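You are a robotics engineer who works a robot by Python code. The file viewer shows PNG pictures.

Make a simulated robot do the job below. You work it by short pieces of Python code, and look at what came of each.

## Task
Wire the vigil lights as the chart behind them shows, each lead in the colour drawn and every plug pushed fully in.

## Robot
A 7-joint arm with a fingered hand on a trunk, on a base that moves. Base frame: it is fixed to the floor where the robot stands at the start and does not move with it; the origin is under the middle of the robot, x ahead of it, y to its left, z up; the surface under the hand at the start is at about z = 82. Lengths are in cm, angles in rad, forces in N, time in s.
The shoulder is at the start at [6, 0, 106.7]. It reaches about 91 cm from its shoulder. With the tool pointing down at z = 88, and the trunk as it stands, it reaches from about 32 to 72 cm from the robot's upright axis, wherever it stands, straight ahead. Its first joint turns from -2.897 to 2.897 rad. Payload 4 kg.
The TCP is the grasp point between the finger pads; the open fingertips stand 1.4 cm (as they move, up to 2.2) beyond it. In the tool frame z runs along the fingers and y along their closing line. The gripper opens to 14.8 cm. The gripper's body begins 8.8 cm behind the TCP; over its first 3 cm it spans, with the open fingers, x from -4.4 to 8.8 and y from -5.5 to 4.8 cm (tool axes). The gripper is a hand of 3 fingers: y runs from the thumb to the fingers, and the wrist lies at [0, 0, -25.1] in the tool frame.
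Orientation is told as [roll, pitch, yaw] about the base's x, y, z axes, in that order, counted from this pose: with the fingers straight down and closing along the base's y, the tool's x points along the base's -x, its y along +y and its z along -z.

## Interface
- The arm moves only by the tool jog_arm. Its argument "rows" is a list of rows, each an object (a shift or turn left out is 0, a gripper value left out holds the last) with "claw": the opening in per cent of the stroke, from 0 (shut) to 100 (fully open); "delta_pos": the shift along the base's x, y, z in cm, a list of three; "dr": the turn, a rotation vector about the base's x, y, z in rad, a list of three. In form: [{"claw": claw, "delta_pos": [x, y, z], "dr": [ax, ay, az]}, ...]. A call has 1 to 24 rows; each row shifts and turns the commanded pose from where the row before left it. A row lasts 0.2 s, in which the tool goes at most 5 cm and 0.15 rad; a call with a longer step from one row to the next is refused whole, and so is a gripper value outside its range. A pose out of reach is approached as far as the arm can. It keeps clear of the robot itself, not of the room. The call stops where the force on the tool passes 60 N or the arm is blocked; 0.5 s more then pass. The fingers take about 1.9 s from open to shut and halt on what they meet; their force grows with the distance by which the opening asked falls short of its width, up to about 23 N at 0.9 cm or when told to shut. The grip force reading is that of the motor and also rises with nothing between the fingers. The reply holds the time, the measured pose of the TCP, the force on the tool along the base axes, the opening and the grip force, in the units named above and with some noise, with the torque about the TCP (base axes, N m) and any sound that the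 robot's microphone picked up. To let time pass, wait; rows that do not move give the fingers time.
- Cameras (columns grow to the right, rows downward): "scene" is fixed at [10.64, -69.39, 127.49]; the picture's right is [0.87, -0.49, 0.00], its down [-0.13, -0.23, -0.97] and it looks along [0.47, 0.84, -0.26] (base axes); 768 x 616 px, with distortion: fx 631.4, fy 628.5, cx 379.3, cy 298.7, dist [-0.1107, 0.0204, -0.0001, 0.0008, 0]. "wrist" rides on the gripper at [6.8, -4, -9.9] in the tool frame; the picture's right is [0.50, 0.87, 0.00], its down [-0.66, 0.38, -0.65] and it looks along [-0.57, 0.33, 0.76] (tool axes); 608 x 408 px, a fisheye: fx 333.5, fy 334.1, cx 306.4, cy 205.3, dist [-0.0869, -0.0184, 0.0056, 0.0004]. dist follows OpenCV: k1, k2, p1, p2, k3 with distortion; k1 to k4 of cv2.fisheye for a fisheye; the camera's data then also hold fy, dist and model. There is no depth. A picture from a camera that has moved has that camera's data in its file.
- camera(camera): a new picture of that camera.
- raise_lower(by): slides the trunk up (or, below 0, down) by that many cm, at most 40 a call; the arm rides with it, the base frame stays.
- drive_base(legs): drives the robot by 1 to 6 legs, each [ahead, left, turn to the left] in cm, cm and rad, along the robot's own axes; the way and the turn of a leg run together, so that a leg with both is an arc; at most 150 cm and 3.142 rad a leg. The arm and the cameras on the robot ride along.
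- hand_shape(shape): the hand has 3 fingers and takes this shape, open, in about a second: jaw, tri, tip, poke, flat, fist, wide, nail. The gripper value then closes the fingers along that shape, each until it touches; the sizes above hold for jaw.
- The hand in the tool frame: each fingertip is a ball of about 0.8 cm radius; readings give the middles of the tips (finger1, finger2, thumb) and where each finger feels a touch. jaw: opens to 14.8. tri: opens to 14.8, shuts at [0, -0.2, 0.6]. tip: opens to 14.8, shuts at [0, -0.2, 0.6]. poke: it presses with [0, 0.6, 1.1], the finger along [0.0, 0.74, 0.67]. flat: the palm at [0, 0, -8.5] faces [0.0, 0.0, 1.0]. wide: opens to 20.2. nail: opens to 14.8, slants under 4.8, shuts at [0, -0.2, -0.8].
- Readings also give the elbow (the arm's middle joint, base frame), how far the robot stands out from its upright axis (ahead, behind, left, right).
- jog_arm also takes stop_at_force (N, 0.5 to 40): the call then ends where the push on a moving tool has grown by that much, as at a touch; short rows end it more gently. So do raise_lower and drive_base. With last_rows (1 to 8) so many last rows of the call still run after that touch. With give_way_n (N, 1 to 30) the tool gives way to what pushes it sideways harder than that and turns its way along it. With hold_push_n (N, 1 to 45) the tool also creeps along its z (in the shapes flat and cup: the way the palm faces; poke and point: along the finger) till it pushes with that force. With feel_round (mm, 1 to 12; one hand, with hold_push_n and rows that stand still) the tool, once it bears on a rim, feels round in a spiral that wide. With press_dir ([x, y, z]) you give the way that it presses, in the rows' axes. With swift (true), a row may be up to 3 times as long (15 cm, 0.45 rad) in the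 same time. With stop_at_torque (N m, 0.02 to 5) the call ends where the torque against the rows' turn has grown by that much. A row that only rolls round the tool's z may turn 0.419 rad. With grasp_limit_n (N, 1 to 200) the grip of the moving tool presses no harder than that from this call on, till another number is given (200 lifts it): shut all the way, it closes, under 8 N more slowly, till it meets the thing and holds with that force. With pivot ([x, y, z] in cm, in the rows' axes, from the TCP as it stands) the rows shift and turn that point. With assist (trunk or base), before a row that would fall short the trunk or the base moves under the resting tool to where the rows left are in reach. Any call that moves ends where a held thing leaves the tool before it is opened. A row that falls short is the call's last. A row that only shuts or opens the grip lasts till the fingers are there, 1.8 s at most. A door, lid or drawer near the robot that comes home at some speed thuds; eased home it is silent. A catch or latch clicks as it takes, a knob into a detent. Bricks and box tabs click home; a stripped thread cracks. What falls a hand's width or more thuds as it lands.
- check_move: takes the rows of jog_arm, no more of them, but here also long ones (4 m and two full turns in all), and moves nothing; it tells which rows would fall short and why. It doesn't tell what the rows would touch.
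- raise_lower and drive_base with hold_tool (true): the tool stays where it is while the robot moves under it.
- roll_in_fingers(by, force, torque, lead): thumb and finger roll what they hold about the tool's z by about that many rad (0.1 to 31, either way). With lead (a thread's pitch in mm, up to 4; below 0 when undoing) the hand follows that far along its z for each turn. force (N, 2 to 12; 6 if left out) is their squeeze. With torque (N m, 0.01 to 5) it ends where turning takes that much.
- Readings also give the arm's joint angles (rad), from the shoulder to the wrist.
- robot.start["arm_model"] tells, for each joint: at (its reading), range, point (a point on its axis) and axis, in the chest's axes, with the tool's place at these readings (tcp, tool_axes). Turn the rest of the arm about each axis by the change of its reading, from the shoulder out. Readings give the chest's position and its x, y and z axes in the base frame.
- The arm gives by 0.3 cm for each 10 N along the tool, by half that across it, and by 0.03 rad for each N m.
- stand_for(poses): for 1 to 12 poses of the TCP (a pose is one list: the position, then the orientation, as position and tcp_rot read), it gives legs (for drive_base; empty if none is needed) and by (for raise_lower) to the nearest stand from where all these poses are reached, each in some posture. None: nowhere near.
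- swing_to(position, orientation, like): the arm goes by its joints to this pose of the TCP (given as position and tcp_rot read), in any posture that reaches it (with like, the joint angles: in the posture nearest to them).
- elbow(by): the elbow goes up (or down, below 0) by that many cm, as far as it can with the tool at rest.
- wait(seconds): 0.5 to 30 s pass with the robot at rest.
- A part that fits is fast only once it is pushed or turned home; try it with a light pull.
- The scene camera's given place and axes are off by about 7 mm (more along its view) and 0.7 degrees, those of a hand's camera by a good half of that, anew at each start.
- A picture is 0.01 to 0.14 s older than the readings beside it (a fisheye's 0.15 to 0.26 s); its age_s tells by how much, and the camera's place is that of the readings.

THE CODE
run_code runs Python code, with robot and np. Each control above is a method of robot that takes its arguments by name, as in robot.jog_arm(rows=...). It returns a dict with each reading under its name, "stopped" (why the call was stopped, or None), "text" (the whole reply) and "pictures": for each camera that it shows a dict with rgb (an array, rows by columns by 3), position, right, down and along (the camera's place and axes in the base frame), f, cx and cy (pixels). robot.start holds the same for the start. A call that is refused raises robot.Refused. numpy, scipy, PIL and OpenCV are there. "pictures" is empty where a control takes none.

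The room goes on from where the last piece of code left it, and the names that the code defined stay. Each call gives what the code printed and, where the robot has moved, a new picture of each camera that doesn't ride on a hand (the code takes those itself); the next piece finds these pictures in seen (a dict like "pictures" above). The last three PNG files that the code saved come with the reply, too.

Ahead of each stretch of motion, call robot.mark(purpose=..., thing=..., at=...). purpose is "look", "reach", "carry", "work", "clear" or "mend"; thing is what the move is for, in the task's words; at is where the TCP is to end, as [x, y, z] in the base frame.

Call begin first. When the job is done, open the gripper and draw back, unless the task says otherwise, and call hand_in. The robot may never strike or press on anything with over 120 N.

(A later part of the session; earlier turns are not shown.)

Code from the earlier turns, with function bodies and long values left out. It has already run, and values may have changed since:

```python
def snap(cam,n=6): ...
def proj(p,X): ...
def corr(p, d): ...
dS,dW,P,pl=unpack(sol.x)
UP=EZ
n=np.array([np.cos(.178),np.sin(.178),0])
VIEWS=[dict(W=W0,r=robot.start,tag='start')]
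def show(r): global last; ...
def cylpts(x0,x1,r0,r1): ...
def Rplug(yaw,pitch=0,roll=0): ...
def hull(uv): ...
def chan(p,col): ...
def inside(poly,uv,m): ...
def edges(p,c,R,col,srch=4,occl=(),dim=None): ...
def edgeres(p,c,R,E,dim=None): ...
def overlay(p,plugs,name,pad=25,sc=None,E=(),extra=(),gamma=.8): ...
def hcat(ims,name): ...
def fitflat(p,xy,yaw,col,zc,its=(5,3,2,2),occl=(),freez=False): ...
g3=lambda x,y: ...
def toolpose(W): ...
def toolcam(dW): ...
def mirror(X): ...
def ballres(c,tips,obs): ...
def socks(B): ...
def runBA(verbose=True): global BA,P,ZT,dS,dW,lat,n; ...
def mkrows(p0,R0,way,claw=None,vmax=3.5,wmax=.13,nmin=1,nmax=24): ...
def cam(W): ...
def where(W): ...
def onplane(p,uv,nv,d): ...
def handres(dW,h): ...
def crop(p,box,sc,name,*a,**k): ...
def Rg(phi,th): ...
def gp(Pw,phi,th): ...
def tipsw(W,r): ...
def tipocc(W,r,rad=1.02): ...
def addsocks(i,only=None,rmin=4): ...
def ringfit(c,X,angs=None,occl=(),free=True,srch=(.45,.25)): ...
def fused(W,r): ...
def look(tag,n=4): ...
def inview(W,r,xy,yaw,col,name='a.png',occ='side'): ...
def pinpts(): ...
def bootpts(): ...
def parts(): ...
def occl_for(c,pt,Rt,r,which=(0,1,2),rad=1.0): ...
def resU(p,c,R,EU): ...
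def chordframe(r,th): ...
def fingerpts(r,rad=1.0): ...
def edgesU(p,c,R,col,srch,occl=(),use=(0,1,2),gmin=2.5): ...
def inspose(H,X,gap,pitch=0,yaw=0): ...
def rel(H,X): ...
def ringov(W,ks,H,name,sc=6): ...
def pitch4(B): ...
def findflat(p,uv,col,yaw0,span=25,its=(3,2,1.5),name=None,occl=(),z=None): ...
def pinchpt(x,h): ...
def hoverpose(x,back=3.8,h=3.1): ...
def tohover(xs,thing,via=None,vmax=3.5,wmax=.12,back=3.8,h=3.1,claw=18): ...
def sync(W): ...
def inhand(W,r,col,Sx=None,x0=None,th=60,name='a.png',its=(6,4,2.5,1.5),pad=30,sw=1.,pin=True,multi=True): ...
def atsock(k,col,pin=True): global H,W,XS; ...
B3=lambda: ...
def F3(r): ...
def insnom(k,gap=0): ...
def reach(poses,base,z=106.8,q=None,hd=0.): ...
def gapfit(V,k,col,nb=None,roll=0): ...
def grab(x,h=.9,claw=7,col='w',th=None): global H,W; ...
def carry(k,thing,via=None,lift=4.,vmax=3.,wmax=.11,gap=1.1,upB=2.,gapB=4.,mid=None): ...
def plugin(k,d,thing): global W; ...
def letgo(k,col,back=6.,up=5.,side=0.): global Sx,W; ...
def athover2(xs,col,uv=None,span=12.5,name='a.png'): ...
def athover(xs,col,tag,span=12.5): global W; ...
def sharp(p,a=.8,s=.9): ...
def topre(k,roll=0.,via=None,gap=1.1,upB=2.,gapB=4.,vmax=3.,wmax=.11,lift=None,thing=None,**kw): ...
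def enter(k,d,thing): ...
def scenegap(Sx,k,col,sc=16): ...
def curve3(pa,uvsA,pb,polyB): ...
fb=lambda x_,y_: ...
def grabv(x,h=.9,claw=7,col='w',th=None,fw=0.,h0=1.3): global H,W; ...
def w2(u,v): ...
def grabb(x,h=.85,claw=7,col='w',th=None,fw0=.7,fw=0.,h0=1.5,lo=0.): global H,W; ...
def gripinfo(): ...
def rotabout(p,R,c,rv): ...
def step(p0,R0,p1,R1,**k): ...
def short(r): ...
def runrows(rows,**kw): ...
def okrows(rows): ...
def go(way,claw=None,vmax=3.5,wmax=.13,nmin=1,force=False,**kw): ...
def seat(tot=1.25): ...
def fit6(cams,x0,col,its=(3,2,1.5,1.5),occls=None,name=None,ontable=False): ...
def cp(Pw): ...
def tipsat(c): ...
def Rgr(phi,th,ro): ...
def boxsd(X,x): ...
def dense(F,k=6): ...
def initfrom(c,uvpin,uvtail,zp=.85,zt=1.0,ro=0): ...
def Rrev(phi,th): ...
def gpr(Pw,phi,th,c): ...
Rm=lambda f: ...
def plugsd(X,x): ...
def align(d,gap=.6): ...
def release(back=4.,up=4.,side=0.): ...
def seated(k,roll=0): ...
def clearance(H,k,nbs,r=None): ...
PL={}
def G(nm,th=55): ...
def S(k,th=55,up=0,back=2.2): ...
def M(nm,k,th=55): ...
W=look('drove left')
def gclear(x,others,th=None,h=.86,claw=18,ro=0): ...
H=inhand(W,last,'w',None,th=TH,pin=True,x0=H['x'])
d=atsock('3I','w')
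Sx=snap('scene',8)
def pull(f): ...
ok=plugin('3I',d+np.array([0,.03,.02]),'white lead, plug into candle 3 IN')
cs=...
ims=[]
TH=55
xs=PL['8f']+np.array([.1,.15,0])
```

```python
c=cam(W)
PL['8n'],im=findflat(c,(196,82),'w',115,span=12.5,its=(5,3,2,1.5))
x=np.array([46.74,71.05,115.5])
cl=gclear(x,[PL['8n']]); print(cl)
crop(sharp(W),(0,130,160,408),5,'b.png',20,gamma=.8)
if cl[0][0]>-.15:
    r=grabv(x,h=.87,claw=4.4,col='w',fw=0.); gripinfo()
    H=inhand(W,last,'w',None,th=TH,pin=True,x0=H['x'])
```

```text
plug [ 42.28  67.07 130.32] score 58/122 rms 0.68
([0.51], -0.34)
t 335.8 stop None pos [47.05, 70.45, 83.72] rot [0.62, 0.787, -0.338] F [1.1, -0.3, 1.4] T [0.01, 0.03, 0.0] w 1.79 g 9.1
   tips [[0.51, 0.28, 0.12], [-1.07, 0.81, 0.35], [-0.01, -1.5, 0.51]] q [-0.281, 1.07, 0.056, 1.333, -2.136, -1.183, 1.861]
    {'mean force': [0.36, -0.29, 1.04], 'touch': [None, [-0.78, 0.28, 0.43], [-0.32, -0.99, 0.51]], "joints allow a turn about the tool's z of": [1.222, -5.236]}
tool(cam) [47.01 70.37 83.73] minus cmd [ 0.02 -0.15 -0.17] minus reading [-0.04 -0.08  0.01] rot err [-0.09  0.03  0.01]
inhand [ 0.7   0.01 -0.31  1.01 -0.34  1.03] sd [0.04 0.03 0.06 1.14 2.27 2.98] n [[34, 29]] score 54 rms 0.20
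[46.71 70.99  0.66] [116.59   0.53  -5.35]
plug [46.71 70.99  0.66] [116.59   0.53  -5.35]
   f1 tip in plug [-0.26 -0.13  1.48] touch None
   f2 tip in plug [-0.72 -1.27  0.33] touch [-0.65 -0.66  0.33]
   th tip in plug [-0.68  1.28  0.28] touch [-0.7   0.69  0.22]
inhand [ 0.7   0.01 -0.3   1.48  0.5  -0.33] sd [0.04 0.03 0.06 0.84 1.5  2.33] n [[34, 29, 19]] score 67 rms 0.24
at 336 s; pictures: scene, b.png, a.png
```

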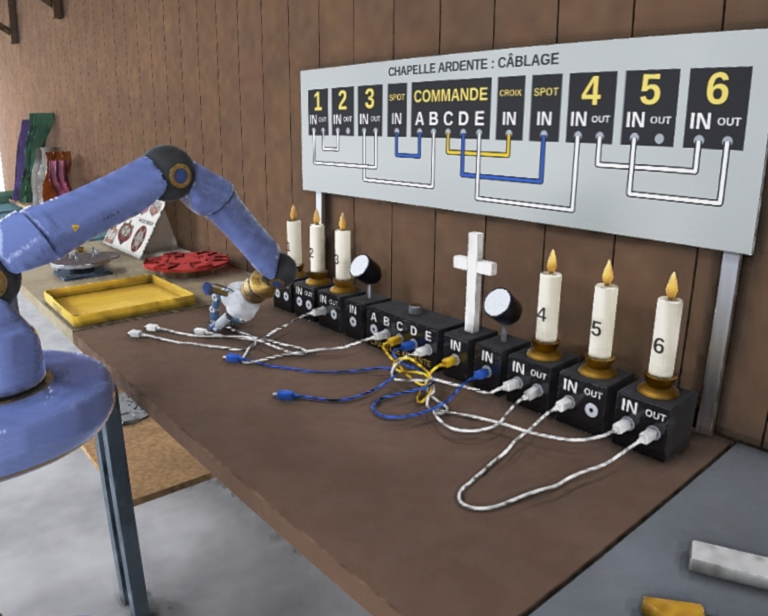

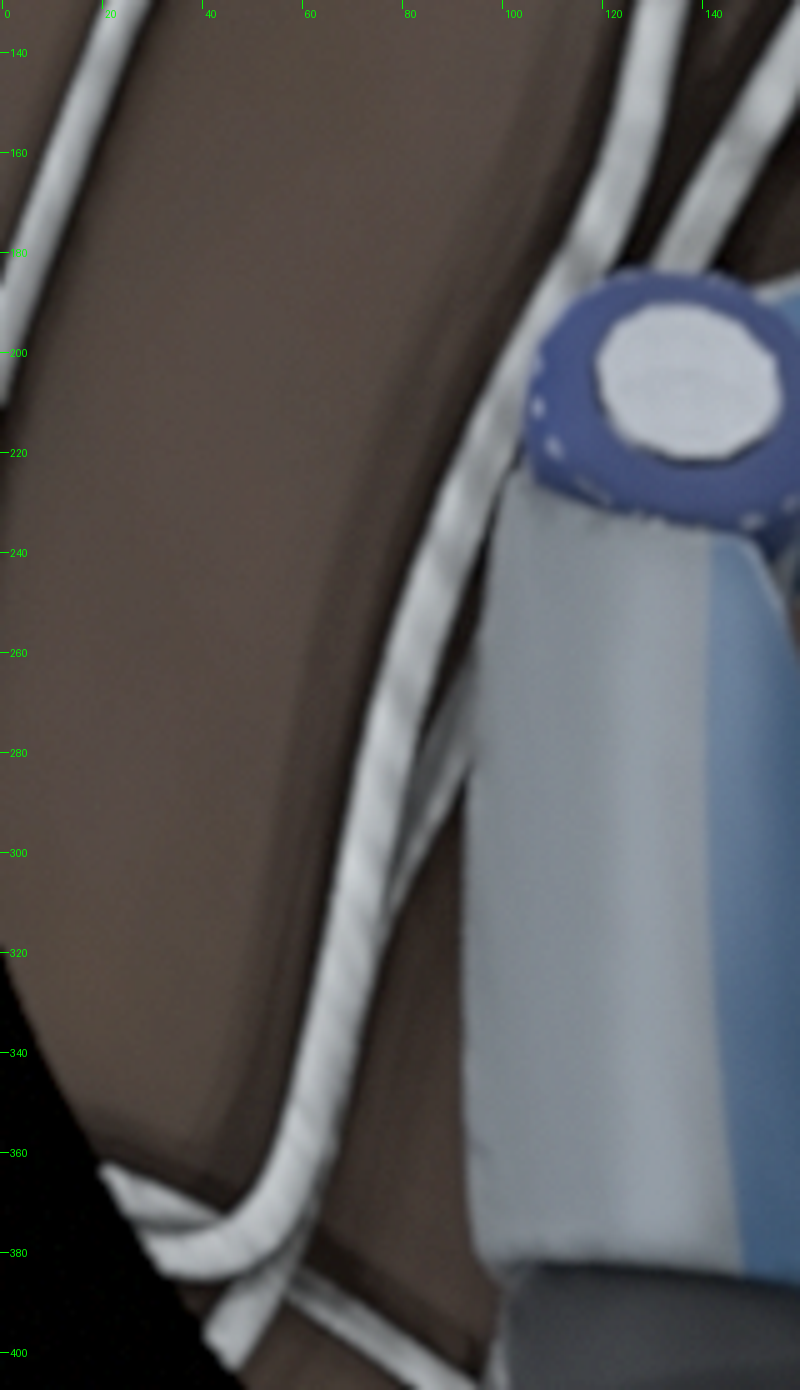

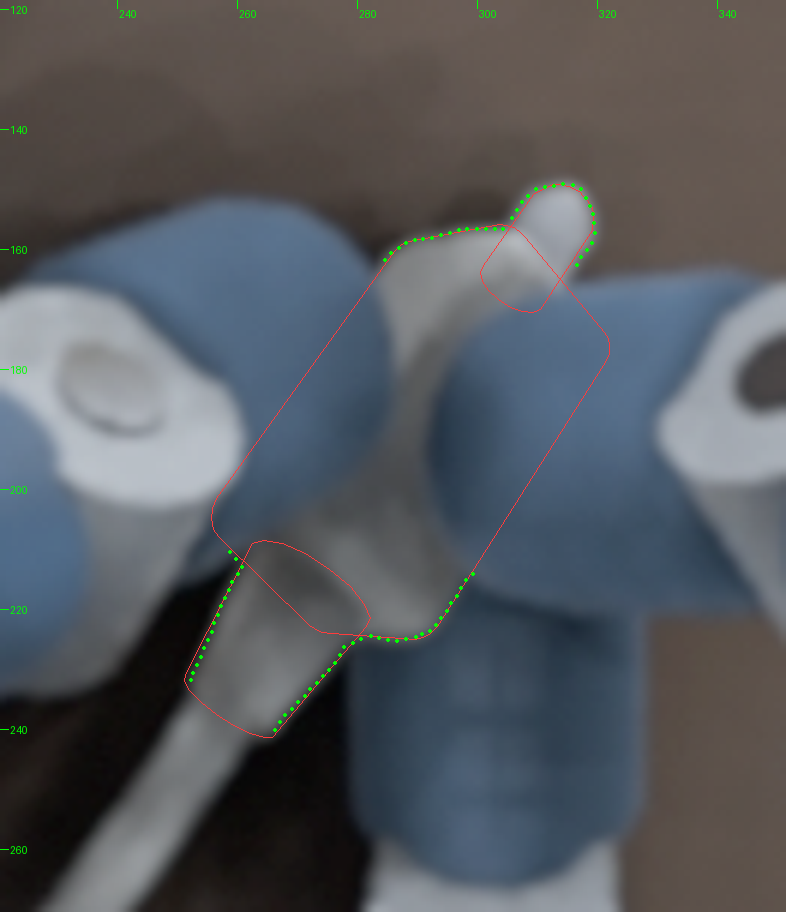

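```python
r=topre('2I',roll=0,lift=2.6,thing='white lead, plug to candle 2 IN',via=[gp([53,69,87],62,TH)],upB=1.0,gapB=4.0,vmax=2.6)
d=atsock('2I','w'); gripinfo()
Sx=snap('scene',8); crop(sharp(Sx),(100,270,460,430),5,'b.png',20)
```

```text
t 340.6 stop None pos [63.02, 67.63, 86.88] rot [0.609, 0.787, -2.198] F [-0.3, 0.6, -0.1] T [0.0, -0.05, 0.0] w 1.76 g 12.2
   tips [[0.25, 0.18, -0.17], [-1.05, 0.55, 0.38], [-0.01, -1.5, 0.51]] q [-1.011, 0.948, -0.525, 1.656, 0.628, -0.23, 1.079]
    {'touch': [[-0.31, 0.25, 0.43], [-0.92, 0.21, 0.42], [-0.21, -1.04, 0.42]], "joints allow a turn about the tool's z of": [4.014, -6.283]}
tool(cam) [63.04 67.65 86.84] minus cmd [ 0.03  0.02 -0.1 ] minus reading [ 0.02  0.02 -0.04] rot err [0.24 0.1  0.24]
inhand [ 0.65 -0.01 -0.3   1.06 -3.53  1.11] sd [0.05 0.04 0.08 0.95 1.46 2.6 ] n [[29, 27, 19]] score 55 rms 0.31
ring off [0.4  0.27] R 1.107 rms 0.010
tip rel (in,left,up) [-1.15 -0.34 -0.58] yaw err -1.5 pitch -3.9 roll -3.1
plug [63.62 67.86  3.72] [ 9.22  3.91 -3.06]
   f1 tip in plug [-0.67 -0.22  1.42] touch [-0.39 -0.52  0.71]
   f2 tip in plug [-0.69 -1.13  0.28] touch [-0.68 -0.76  0.23]
   th tip in plug [-0.64  1.17  0.24] touch [-0.69  0.67  0.3 ]
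at 341 s; pictures: scene, a.png, b.png
```

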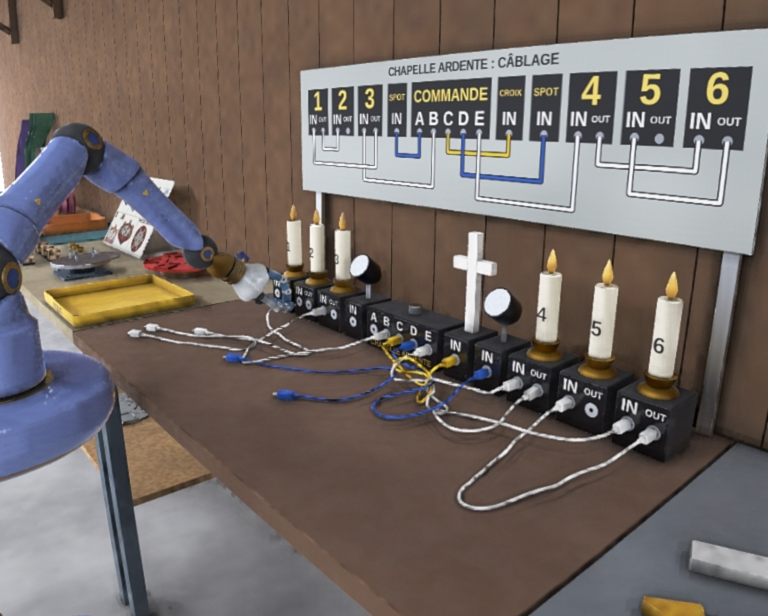

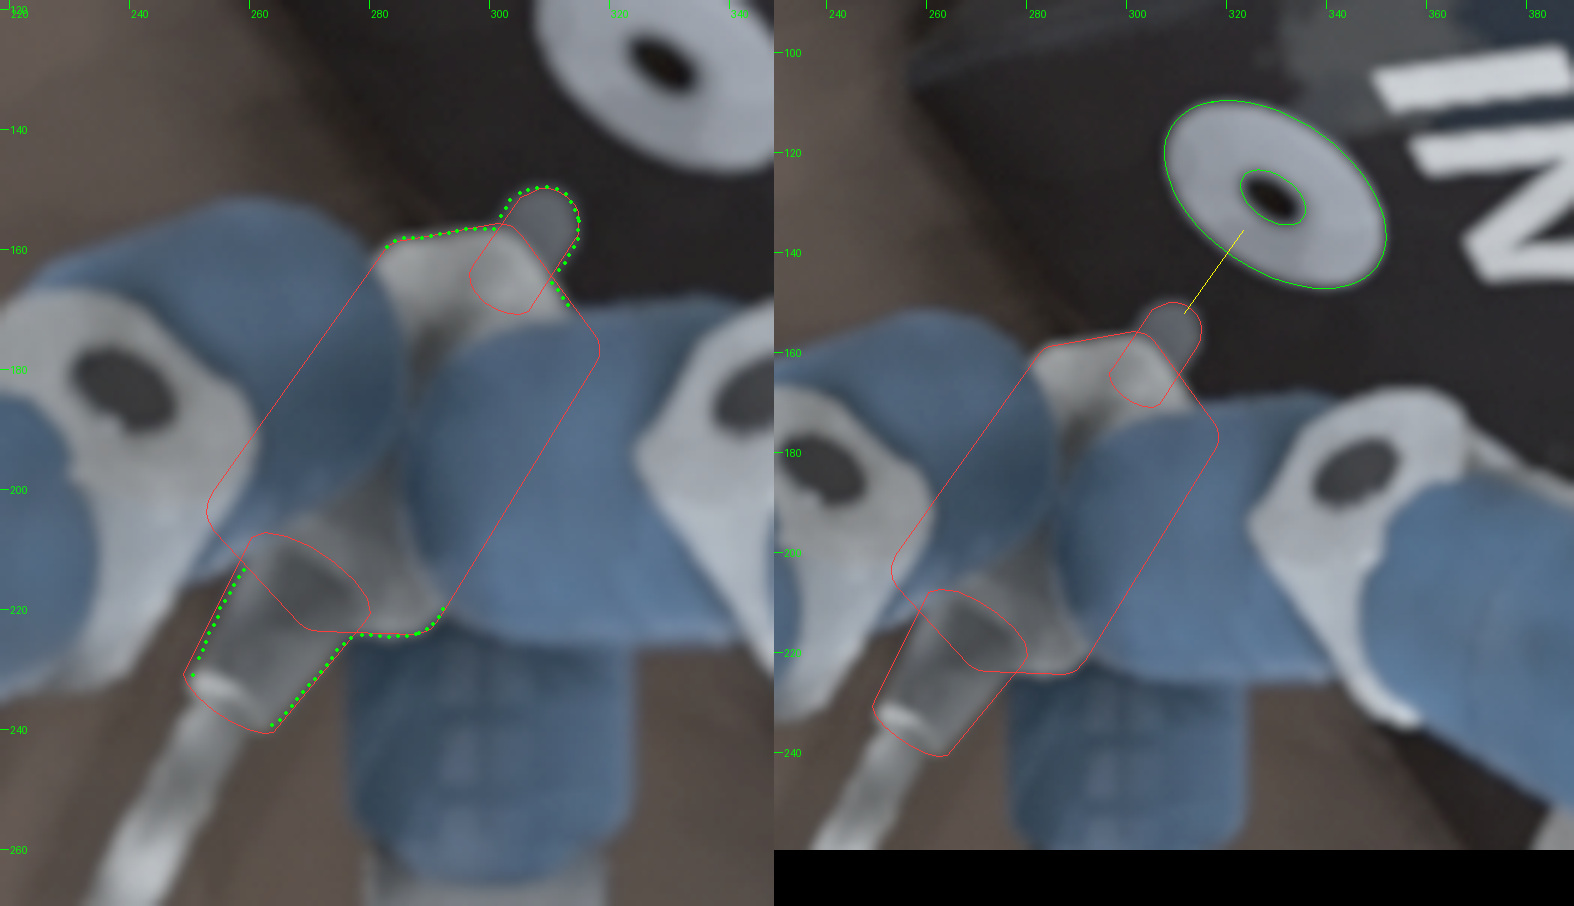

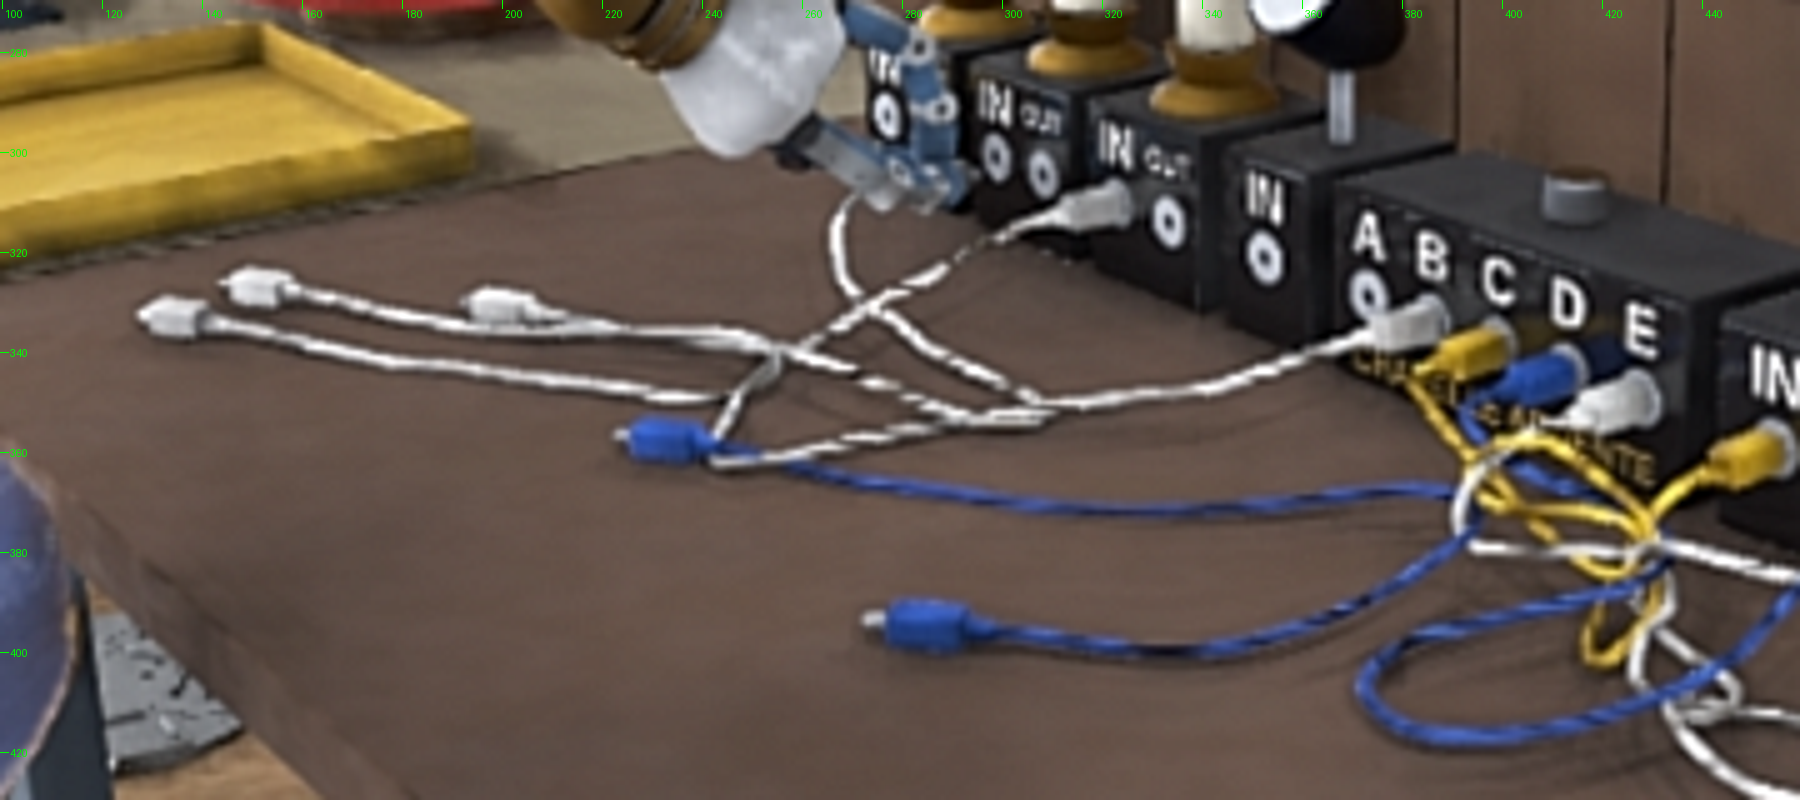

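```python
def ray_ring(V,k):
    c=cam(V['W']); oc=occl_for(c,*toolpose(V['W']),V['r'])
    q=ringfit(c,P[k],occl=oc); return c['position'],q
tags={v['tag']:i for i,v in enumerate(VIEWS)}
idx=list(range(tags['drove left'],len(VIEWS)))
RAYS={}
for k in ['1I','1O','2I','2O','3I','3O','SL','A']:
    for i in idx:
        V=VIEWS[i]; c=cam(V['W']); uv=proj(c,P[k])[0]
        if not(np.hypot(uv[0]-306,uv[1]-205)<290 and 25<uv[1]<385) or (c['position']-P[k])@n>-3 or (P[k]-c['position'])@c['along']<3: continue
        try: o,q=ray_ring(V,k)
        except Exception as e: continue
        if q[2]<.022 and abs(q[1]-1.13)<.06:
            Xs=o+(q[0]-o)*1.13/q[1]
            print(k,V['tag'],'off',(q[0]-P[k])@B3(),'R %.3f rms %.3f'%q[1:3],'dist %.1f'%np.linalg.norm(q[0]-o),'scaled',(Xs-P[k])@B3()); RAYS.setdefault(k,[]).append((o,q[0]))
for k,L in RAYS.items():
    if len(L)>1:
        A_=np.zeros((3,3));b_=np.zeros(3)
        for o,X in L: u=(X-o)/np.linalg.norm(X-o); M_=np.eye(3)-np.outer(u,u); A_+=M_; b_+=M_@o
        print(k,'tri',(np.linalg.solve(A_,b_)-P[k])@B3())
```

```text
1I hover 9l off [-0.    0.21  0.1 ] R 1.141 rms 0.009 dist 26.8 scaled [-0.22  0.14  0.18]
1I grip off [0.   0.18 0.06] R 1.133 rms 0.006 dist 23.6 scaled [-0.05  0.16  0.08]
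1I hover 8f off [-0.    0.3   0.13] R 1.100 rms 0.009 dist 30.0 scaled [ 0.66  0.7  -0.14]
Traceback (most recent call last):
  File "code163", line 13, in <module>
    if q[2]<.022 and abs(q[1]-1.13)<.06:
       ~^^^
TypeError: 'NoneType' object is not subscriptable
at 341 s; pictures: none, as the robot has not moved
```

```python
RAYS={}
for k in ['1I','1O','2I','2O','3I','3O','SL','A']:
    for i in idx:
        V=VIEWS[i]; c=cam(V['W']); uv=proj(c,P[k])[0]
        if not(np.hypot(uv[0]-306,uv[1]-205)<290 and 25<uv[1]<385) or (c['position']-P[k])@n>-3 or (P[k]-c['position'])@c['along']<3: continue
        try: o,q=ray_ring(V,k)
        except Exception as e: continue
        if q is not None and q[2]<.022 and abs(q[1]-1.13)<.06:
            Xs=o+(q[0]-o)*1.13/q[1]
            print(k,V['tag'],'off',(q[0]-P[k])@B3(),'R %.3f rms %.3f'%q[1:3],'dist %.1f'%np.linalg.norm(q[0]-o),'scaled',(Xs-P[k])@B3()); RAYS.setdefault(k,[]).append((o,q[0]))
for k,L in RAYS.items():
    if len(L)>1:
        A_=np.zeros((3,3));b_=np.zeros(3)
        for o,X in L: u=(X-o)/np.linalg.norm(X-o); M_=np.eye(3)-np.outer(u,u); A_+=M_; b_+=M_@o
        print(k,'tri',(np.linalg.solve(A_,b_)-P[k])@B3())
```

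```text
1I hover 9l off [-0.    0.21  0.1 ] R 1.141 rms 0.009 dist 26.8 scaled [-0.22  0.14  0.18]
1I grip off [0.   0.18 0.06] R 1.133 rms 0.006 dist 23.6 scaled [-0.05  0.16  0.08]
1I hover 8f off [-0.    0.3   0.13] R 1.100 rms 0.009 dist 30.0 scaled [ 0.66  0.7  -0.14]
1O grip off [0.   0.18 0.17] R 1.126 rms 0.006 dist 17.9 scaled [0.06 0.19 0.15]
1O hover 9l off [-0.    0.28  0.1 ] R 1.141 rms 0.008 dist 26.0 scaled [-0.24  0.25  0.19]
1O grip off [0.   0.26 0.06] R 1.127 rms 0.008 dist 22.9 scaled [0.05 0.27 0.05]
1O hover 8f off [-0.    0.38  0.19] R 1.154 rms 0.010 dist 28.2 scaled [-0.5   0.16  0.4 ]
1O pre 2I off [-0.    0.29  0.28] R 1.107 rms 0.007 dist 13.6 scaled [0.19 0.27 0.08]
2I hover 9r off [-0.    0.21  0.14] R 1.130 rms 0.008 dist 21.8 scaled [-0.    0.21  0.14]
2I grip off [0.   0.23 0.17] R 1.123 rms 0.007 dist 18.1 scaled [0.1  0.21 0.13]
2I pre 2I off [-0.    0.4   0.27] R 1.107 rms 0.010 dist 15.2 scaled [0.19 0.26 0.07]
2O hover 9r off [0.   0.2  0.14] R 1.128 rms 0.008 dist 22.7 scaled [0.03 0.19 0.13]
2O pre 3I off [0.   0.21 0.18] R 1.126 rms 0.006 dist 14.4 scaled [0.04 0.2  0.15]
2O in 3I off [0.   0.17 0.13] R 1.123 rms 0.006 dist 12.9 scaled [0.05 0.16 0.07]
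2O after 3I off [0.   0.24 0.02] R 1.142 rms 0.009 dist 23.1 scaled [-0.18  0.27  0.19]
3I hover 9l off [0.   0.26 0.04] R 1.092 rms 0.007 dist 28.6 scaled [ 0.83 -0.17 -0.29]
3I pre 3I off [0.   0.21 0.19] R 1.129 rms 0.009 dist 16.0 scaled [0.01 0.21 0.19]
3O hover 9r off [0.   0.2  0.15] R 1.163 rms 0.009 dist 27.5 scaled [-0.54  0.69  0.43]
A drove left off [ 0.   -0.09  0.06] R 1.143 rms 0.011 dist 26.1 scaled [-0.2  -0.06  0.27]
A pre B off [0.   0.13 0.11] R 1.114 rms 0.008 dist 13.6 scaled [ 0.14  0.07 -0.01]
A in B off [-0.    0.12  0.12] R 1.122 rms 0.008 dist 12.7 scaled [0.05 0.08 0.06]
A after B off [-0.   -0.03 -0.03] R 1.154 rms 0.011 dist 22.9 scaled [-0.33  0.12  0.28]
1I tri [-0.29  0.11  0.21]
1O tri [0.06 0.28 0.12]
2I tri [0.26 0.18 0.02]
2O tri [-0.05  0.21  0.16]
3I tri [ 0.32  0.05 -0.08]
A tri [ 0.44 -0.16 -0.36]
at 341 s; pictures: none, as the robot has not moved
```

```python
for k in ['1I','1O','2I','2O','3I','3O']: P[k]=P[k]+n*.06+lat*.21+UP*.12
P['SL']=P['SL']+n*.04+lat*.14+UP*.09; P['A']=P['A']+n*.04+lat*.08+UP*.06
ok=plugin('2I',np.array([-1.28,-.24,-.44]),'white lead, plug into candle 2 IN')
if ok:
    letgo('2I','w',back=8,up=6,side=0)
    cs=corr(Sx,dS); crop(sharp(Sx),(100,270,460,430),5,'c.png',20)
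```

```text
t 342.6 stop None pos [64.37, 68.02, 87.12] rot [0.652, 0.818, -2.156] F [-3.8, -1.1, 0.4] T [0.02, 0.01, 0.06] w 1.75 g 13.0
   tips [[0.27, 0.18, -0.01], [-1.05, 0.55, 0.38], [-0.01, -1.5, 0.51]] q [-0.984, 0.97, -0.506, 1.623, 0.613, -0.276, 1.084]
    {'mean force': [-4.0, 0.21, 0.05], 'touch': [[-0.29, 0.22, 0.61], [-0.84, 0.26, 0.36], [-0.15, -1.04, 0.47]], "joints allow a turn about the tool's z of": [4.014, -6.283]}
F [-3.89  0.95  0.05] travel [1.4  0.13 0.24]
t 344.8 stop None pos [65.18, 68.24, 87.26] rot [0.649, 0.817, -2.162] F [-11.3, -1.4, 1.0] T [-0.03, 0.11, 0.05] w 1.77 g 12.1
   tips [[0.27, 0.05, -0.1], [-1.18, 0.5, 0.25], [-0.01, -1.5, 0.51]] q [-0.972, 0.988, -0.513, 1.578, 0.62, -0.244, 1.077]
    {'mean force': [-11.62, -1.41, 0.48], 'touch': [[-0.25, -0.06, 0.74], [-0.98, 0.09, 0.3], [-0.18, -1.07, 0.54]], "joints allow a turn about the tool's z of": [4.014, -6.283], 'heard': 'snap'}
F [-11.68   0.77   0.48] heard snap
t 345.9 stop None pos [65.09, 68.13, 87.2] rot [0.655, 0.823, -2.157] F [3.5, 1.3, 1.0] T [0.04, -0.05, -0.01] w 1.71 g 12.3
   tips [[0.19, 0.24, -0.03], [-1.1, 0.55, 0.5], [-0.01, -1.5, 0.51]] q [-0.976, 0.981, -0.506, 1.599, 0.618, -0.267, 1.079]
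    {'mean force': [2.65, 2.06, 0.54], 'touch': [[-0.22, 0.12, 0.74], [-0.93, 0.19, 0.42], [-0.13, -1.11, 0.49]], "joints allow a turn about the tool's z of": [4.014, -6.283]}
pull F [2.99 1.53 0.54]
OK [-2.03 -0.1   1.22]
t 348.0 stop None pos [57.01, 66.61, 93.01] rot [0.657, 0.825, -2.152] F [-0.2, 0.1, -0.8] T [0.04, -0.01, 0.01] w 2.7 g 0.1
   tips [[1.8, 0.99, 0.59], [-1.73, 1.16, 0.55], [0.03, -2.11, 0.49]] q [-1.187, 0.731, -0.616, 1.929, 0.627, -0.312, 1.075]
    {"joints allow a turn about the tool's z of": [4.014, -6.283]}
tool(cam) [56.98 66.61 93.06] minus cmd [-0.06 -0.09 -0.17] minus reading [-0.03  0.    0.05] rot err [ 0.46  0.07 -0.08]
after 2I 2I gap 0.21 yaw 1.7 pitch -0.8 roll 4.5 ring off [-0.08 -0.15] 31
at 348 s; pictures: scene, b.png, a.png, c.png
```

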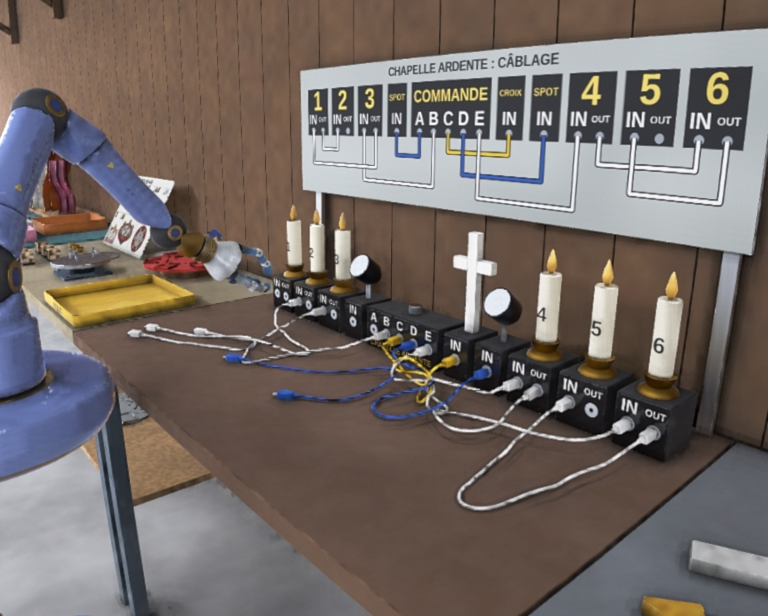

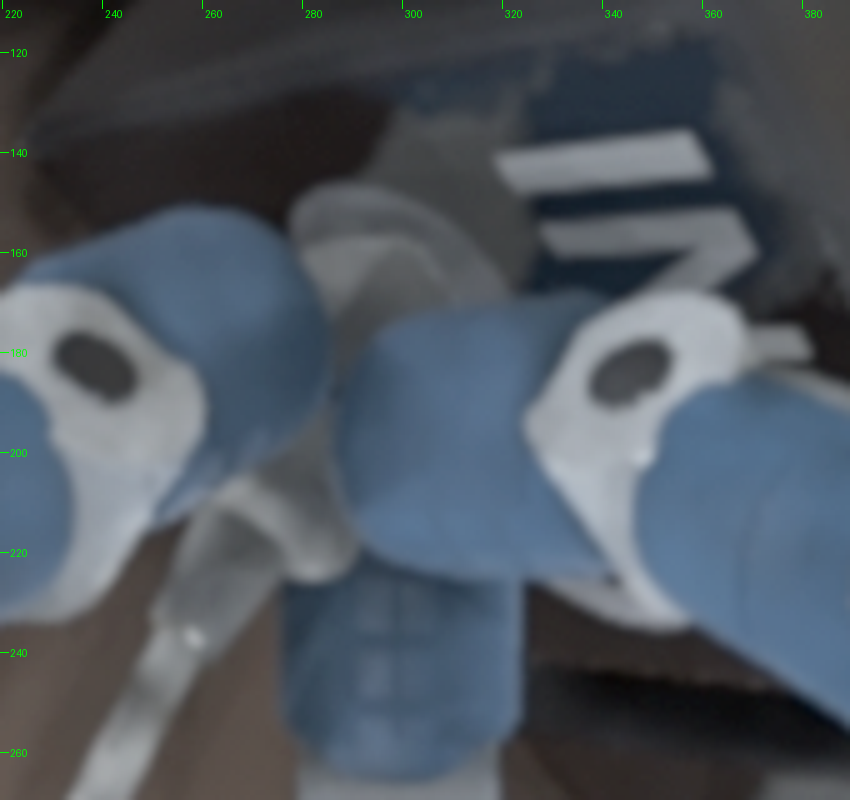

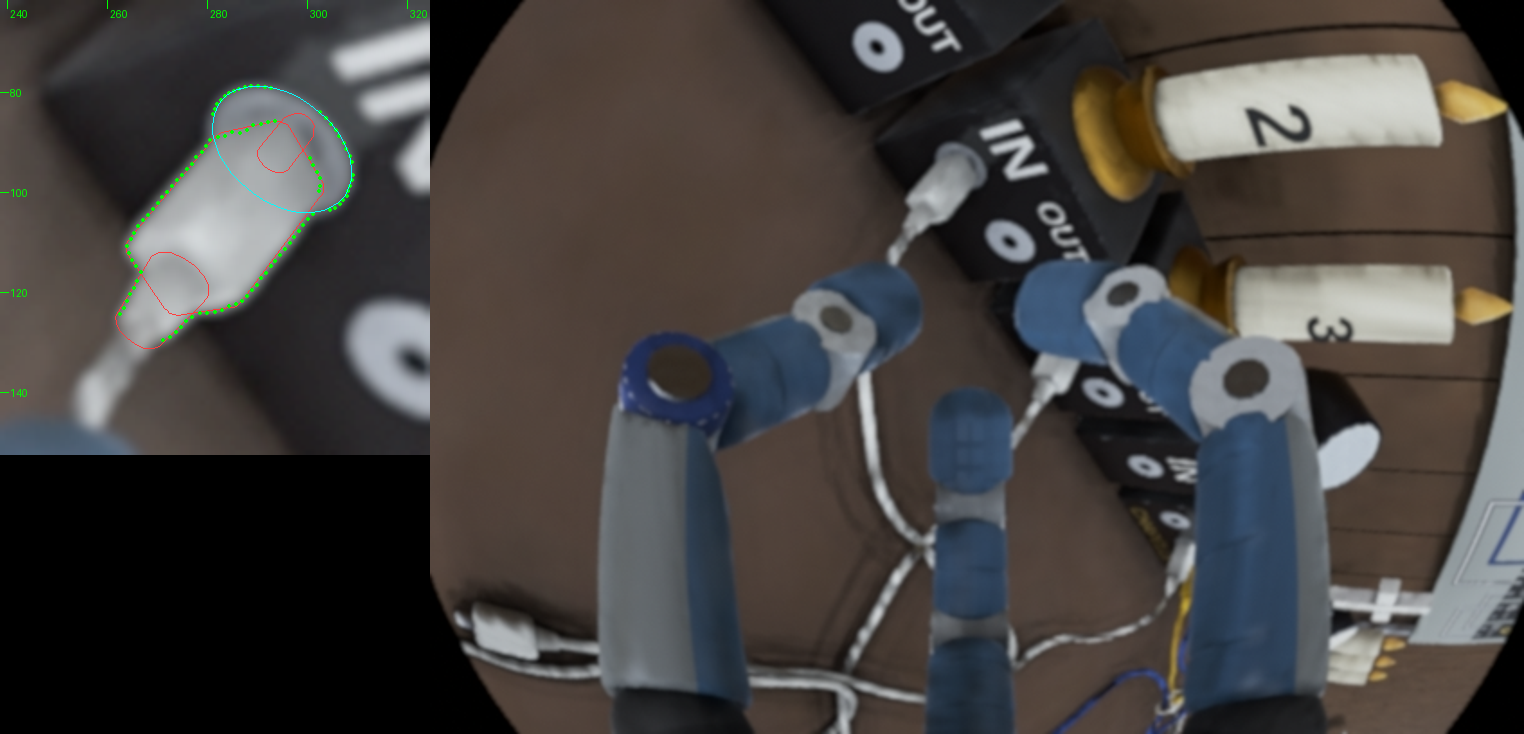

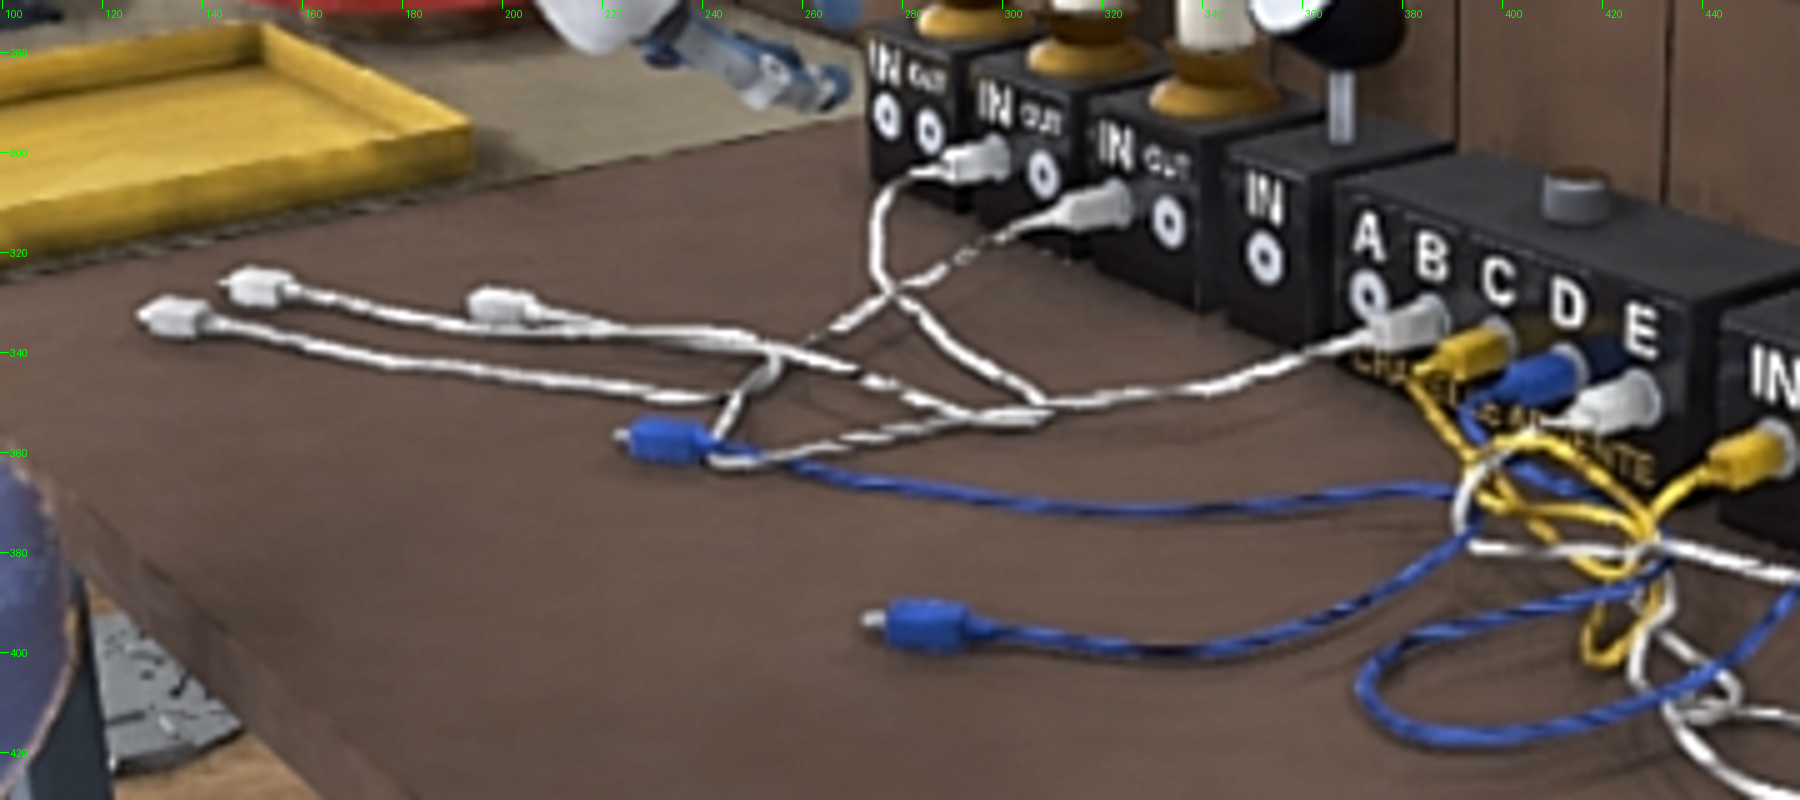

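```python
ims=[]
for nm,uv,col,yw in [('7f',(151.5,326.8),'w',125),('7n',(135,332.8),'w',123)]:
    PL[nm],im=findflat(cs,uv,col,yw,span=12.5,its=(2,1.5,1)); ims.append(im.resize((450,int(450*im.height/im.width))))
TH=55
print(gclear(PL['7f'],[PL['7n']]))
xs=PL['7f']+np.array([.05,.35,0])
r=tohover(xs,'white lead for candle 3 OUT to 1 IN, first plug',via=[gp([46,70,92],70,TH)],h=3.6,back=3)
x=athover(xs,'w','hover 7f')
```

```text
plug [ 33.29  75.1  127.91] score 34/41 rms 0.30
plug [ 29.19  72.44 127.98] score 40/45 rms 0.22
([0.82], -0.34)
t 352.2 stop None pos [35.55, 72.71, 86.69] rot [0.618, 0.784, -0.121] F [0.1, -0.4, -0.7] T [-0.02, 0.0, -0.04] w 2.7 g 0.0
   tips [[1.8, 0.99, 0.59], [-1.73, 1.16, 0.55], [0.03, -2.11, 0.49]] q [-0.38, 0.883, 0.096, 1.634, -2.173, -1.148, 1.742]
    {"joints allow a turn about the tool's z of": [1.396, -5.061]}
tool(cam) [35.54 72.61 86.7 ] minus cmd [ 0.   -0.01  0.07] minus reading [-0.01 -0.1   0.01] rot err [-0.21 -0.23  0.11]
plug [ 33.22  75.07 129.53] score 59/69 rms 0.29
at 352 s; pictures: scene, a.png
```

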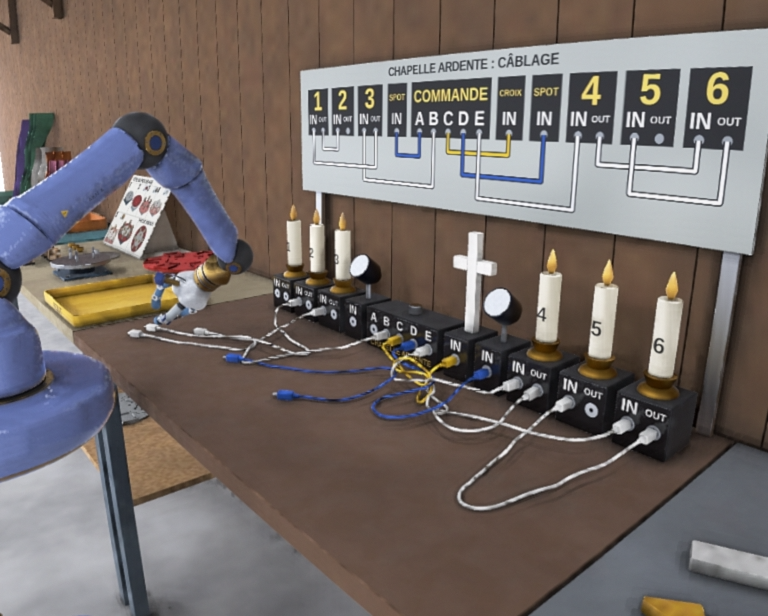

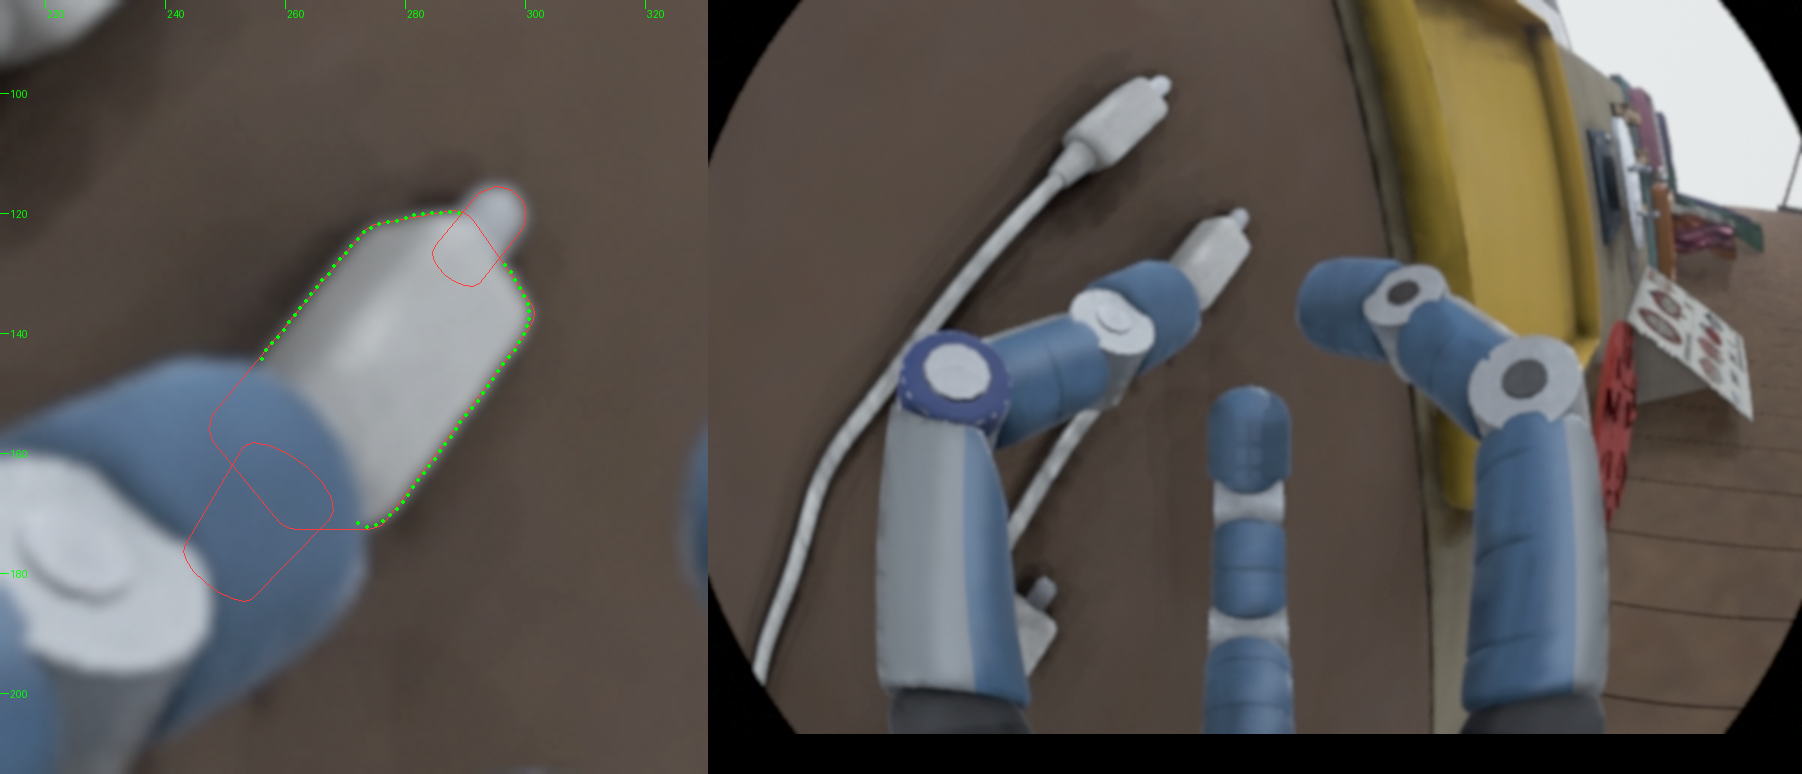

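```python
c=cam(W)
PL['7n'],im=findflat(c,(226,68),'w',125,span=12.5,its=(5,3,2,1.5))
cl=gclear(x,[PL['7n'],PL['8n']]); print(cl)
if min(cl[0])>-.15:
    r=grabv(x,h=.88,claw=4.4,col='w',fw=0.); gripinfo()
    H=inhand(W,last,'w',None,th=TH,pin=True,x0=H['x'])
    for ro in (0,8,14): print(ro,clearance(dict(H,roll=ro),'3O',['3I']))
```

```text
plug [ 29.19  72.38 130.93] score 76/110 rms 0.51
([0.75, 3.3], -0.34)
t 355.4 stop None pos [33.62, 74.62, 84.0] rot [0.622, 0.792, -0.093] F [0.4, 0.1, 0.4] T [0.01, -0.01, 0.01] w 1.26 g 7.8
   tips [[0.54, 0.16, 0.04], [-1.13, 0.91, 0.54], [-0.07, -1.33, 0.57]] q [-0.421, 0.946, 0.115, 1.623, -2.149, -1.103, 1.712]
    {'mean force': [-0.01, -0.25, 0.33], 'touch': [[-0.06, 0.32, 0.87], [-0.86, 0.46, 0.49], [-0.23, -0.86, 0.64]], "joints allow a turn about the tool's z of": [1.396, -5.061]}
tool(cam) [33.62 74.64 83.94] minus cmd [0.03 0.02 0.03] minus reading [ 0.    0.02 -0.06] rot err [ 0.09  0.19 -0.19]
inhand [ 0.65  0.01 -0.26  1.23 -6.22 -0.17] sd [0.04 0.04 0.08 1.2  2.35 2.6 ] n [[30, 29]] score 51 rms 0.21
[33.23 75.29  0.86] [132.22   6.26  -4.34]
plug [33.23 75.29  0.86] [132.22   6.26  -4.34]
   f1 tip in plug [-0.55  0.15  1.48] touch [-0.05 -0.25  0.66]
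   f2 tip in plug [-0.7  -1.23  0.18] touch [-0.71 -0.71  0.26]
   th tip in plug [-0.64  1.25  0.2 ] touch [-0.56  0.75  0.21]
inhand [ 0.64  0.01 -0.26  2.33 -4.75 -1.06] sd [0.04 0.04 0.06 0.94 1.32 2.54] n [[31, 27, 18]] score 66 rms 0.22
0 [[np.float64(0.16), 'face 0.77'], [np.float64(-0.09), 'face -0.27']]
8 [[np.float64(0.5), 'face 0.77'], [np.float64(0.13), 'face -0.27']]
14 [[np.float64(0.69), 'face 0.77'], [np.float64(0.23), 'face -0.27']]
at 355 s; pictures: scene, a.png
```

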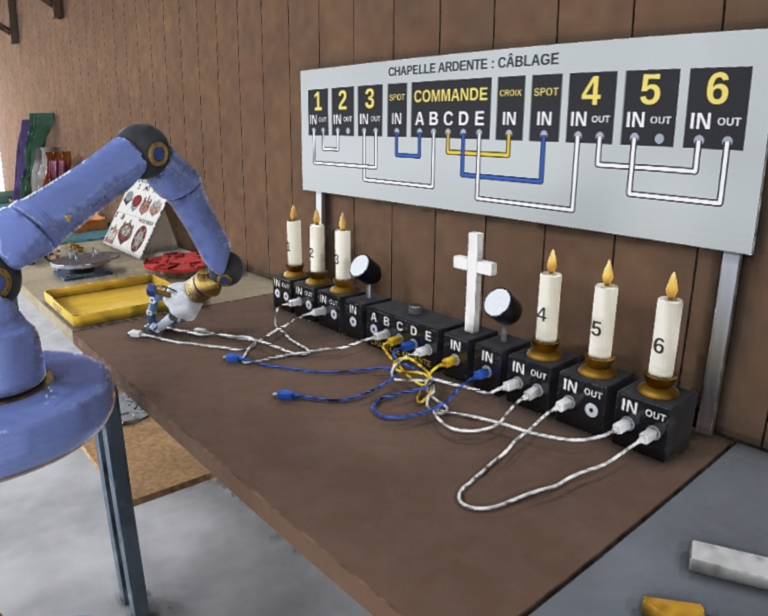

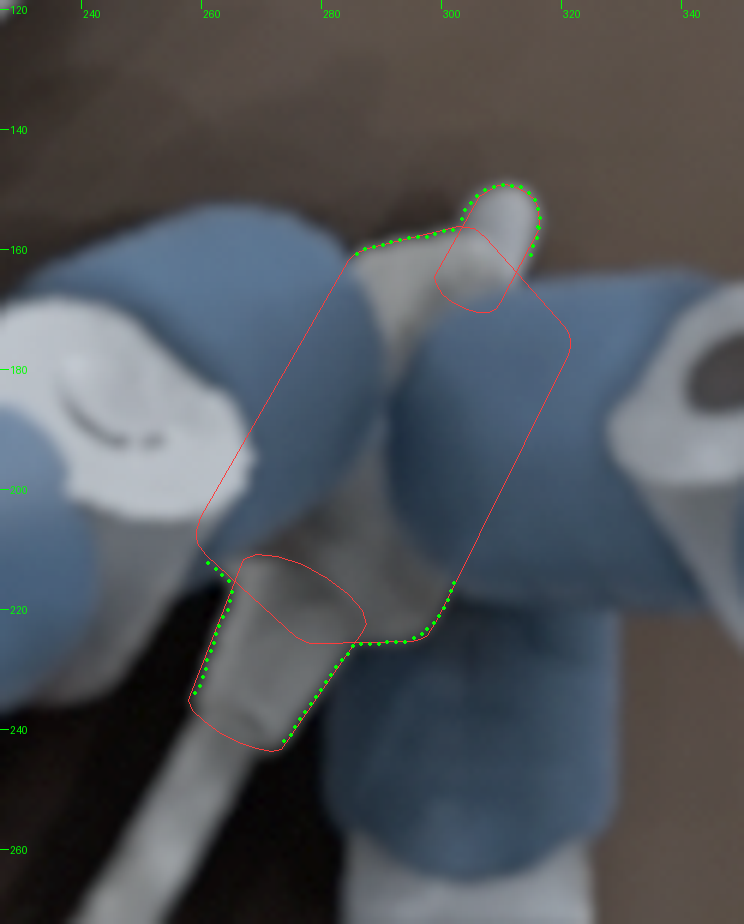

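```python
r=topre('3O',roll=14,lift=4,thing='white lead, plug to candle 3 OUT',via=[gp([38,72,94],118,TH),gp([51,66,96],65,TH),gp([60,56.5,93],20,TH)],upB=2.8,gapB=3.2,vmax=3.0)
d=atsock('3O','w'); gripinfo()
Sx=snap('scene',8); crop(sharp(Sx),(100,270,460,430),5,'b.png',20)
```

```text
t 360.7 stop None pos [62.25, 54.72, 91.46] rot [0.505, 0.931, -2.246] F [0.6, -1.1, -0.7] T [0.01, -0.01, 0.01] w 1.15 g 12.1
   tips [[0.42, 0.25, 0.25], [-1.17, 0.74, 0.58], [-0.04, -1.36, 0.6]] q [-0.571, 0.654, -0.274, 2.021, -0.073, -0.536, 1.459]
    {'touch': [[-0.05, -0.14, 0.64], [-1.0, 0.29, 0.61], [-0.32, -0.92, 0.56]], "joints allow a turn about the tool's z of": [4.014, -6.283]}
t 361.8 stop None pos [65.47, 54.13, 87.11] rot [0.393, 1.004, -2.43] F [0.7, 0.4, -0.6] T [0.02, -0.01, -0.05] w 1.15 g 11.8
   tips [[0.42, 0.25, 0.25], [-1.17, 0.74, 0.58], [-0.04, -1.36, 0.6]] q [-0.51, 0.82, -0.23, 1.899, -0.005, -0.609, 1.529]
    {'touch': [[-0.07, -0.08, 0.61], [-1.03, 0.39, 0.66], [-0.29, -0.94, 0.5]], "joints allow a turn about the tool's z of": [3.84, -6.283]}
tool(cam) [65.45 54.08 87.11] minus cmd [-0.04  0.03  0.1 ] minus reading [-0.02 -0.05  0.  ] rot err [-0.19 -0.22 -0.09]
inhand [ 0.64 -0.05 -0.24 -0.45 -2.95 -1.27] sd [0.06 0.07 0.11 1.14 1.66 2.84] n [[31, 27, 16]] score 57 rms 0.30
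ring off [-0.01  0.  ] R 1.135 rms 0.010
tip rel (in,left,up) [-1.14 -0.11  0.11] yaw err -4.5 pitch 1.3 roll 11.2
plug [66.24 54.35  4.06] [ 6.19 -1.26 11.16]
   f1 tip in plug [-0.32  0.01  1.38] touch [-0.33  0.08  0.69]
   f2 tip in plug [-0.64 -1.15  0.18] touch [-0.6  -0.77  0.12]
   th tip in plug [-0.66  1.23  0.24] touch [-0.75  0.74  0.26]
at 362 s; pictures: scene, a.png, b.png
```

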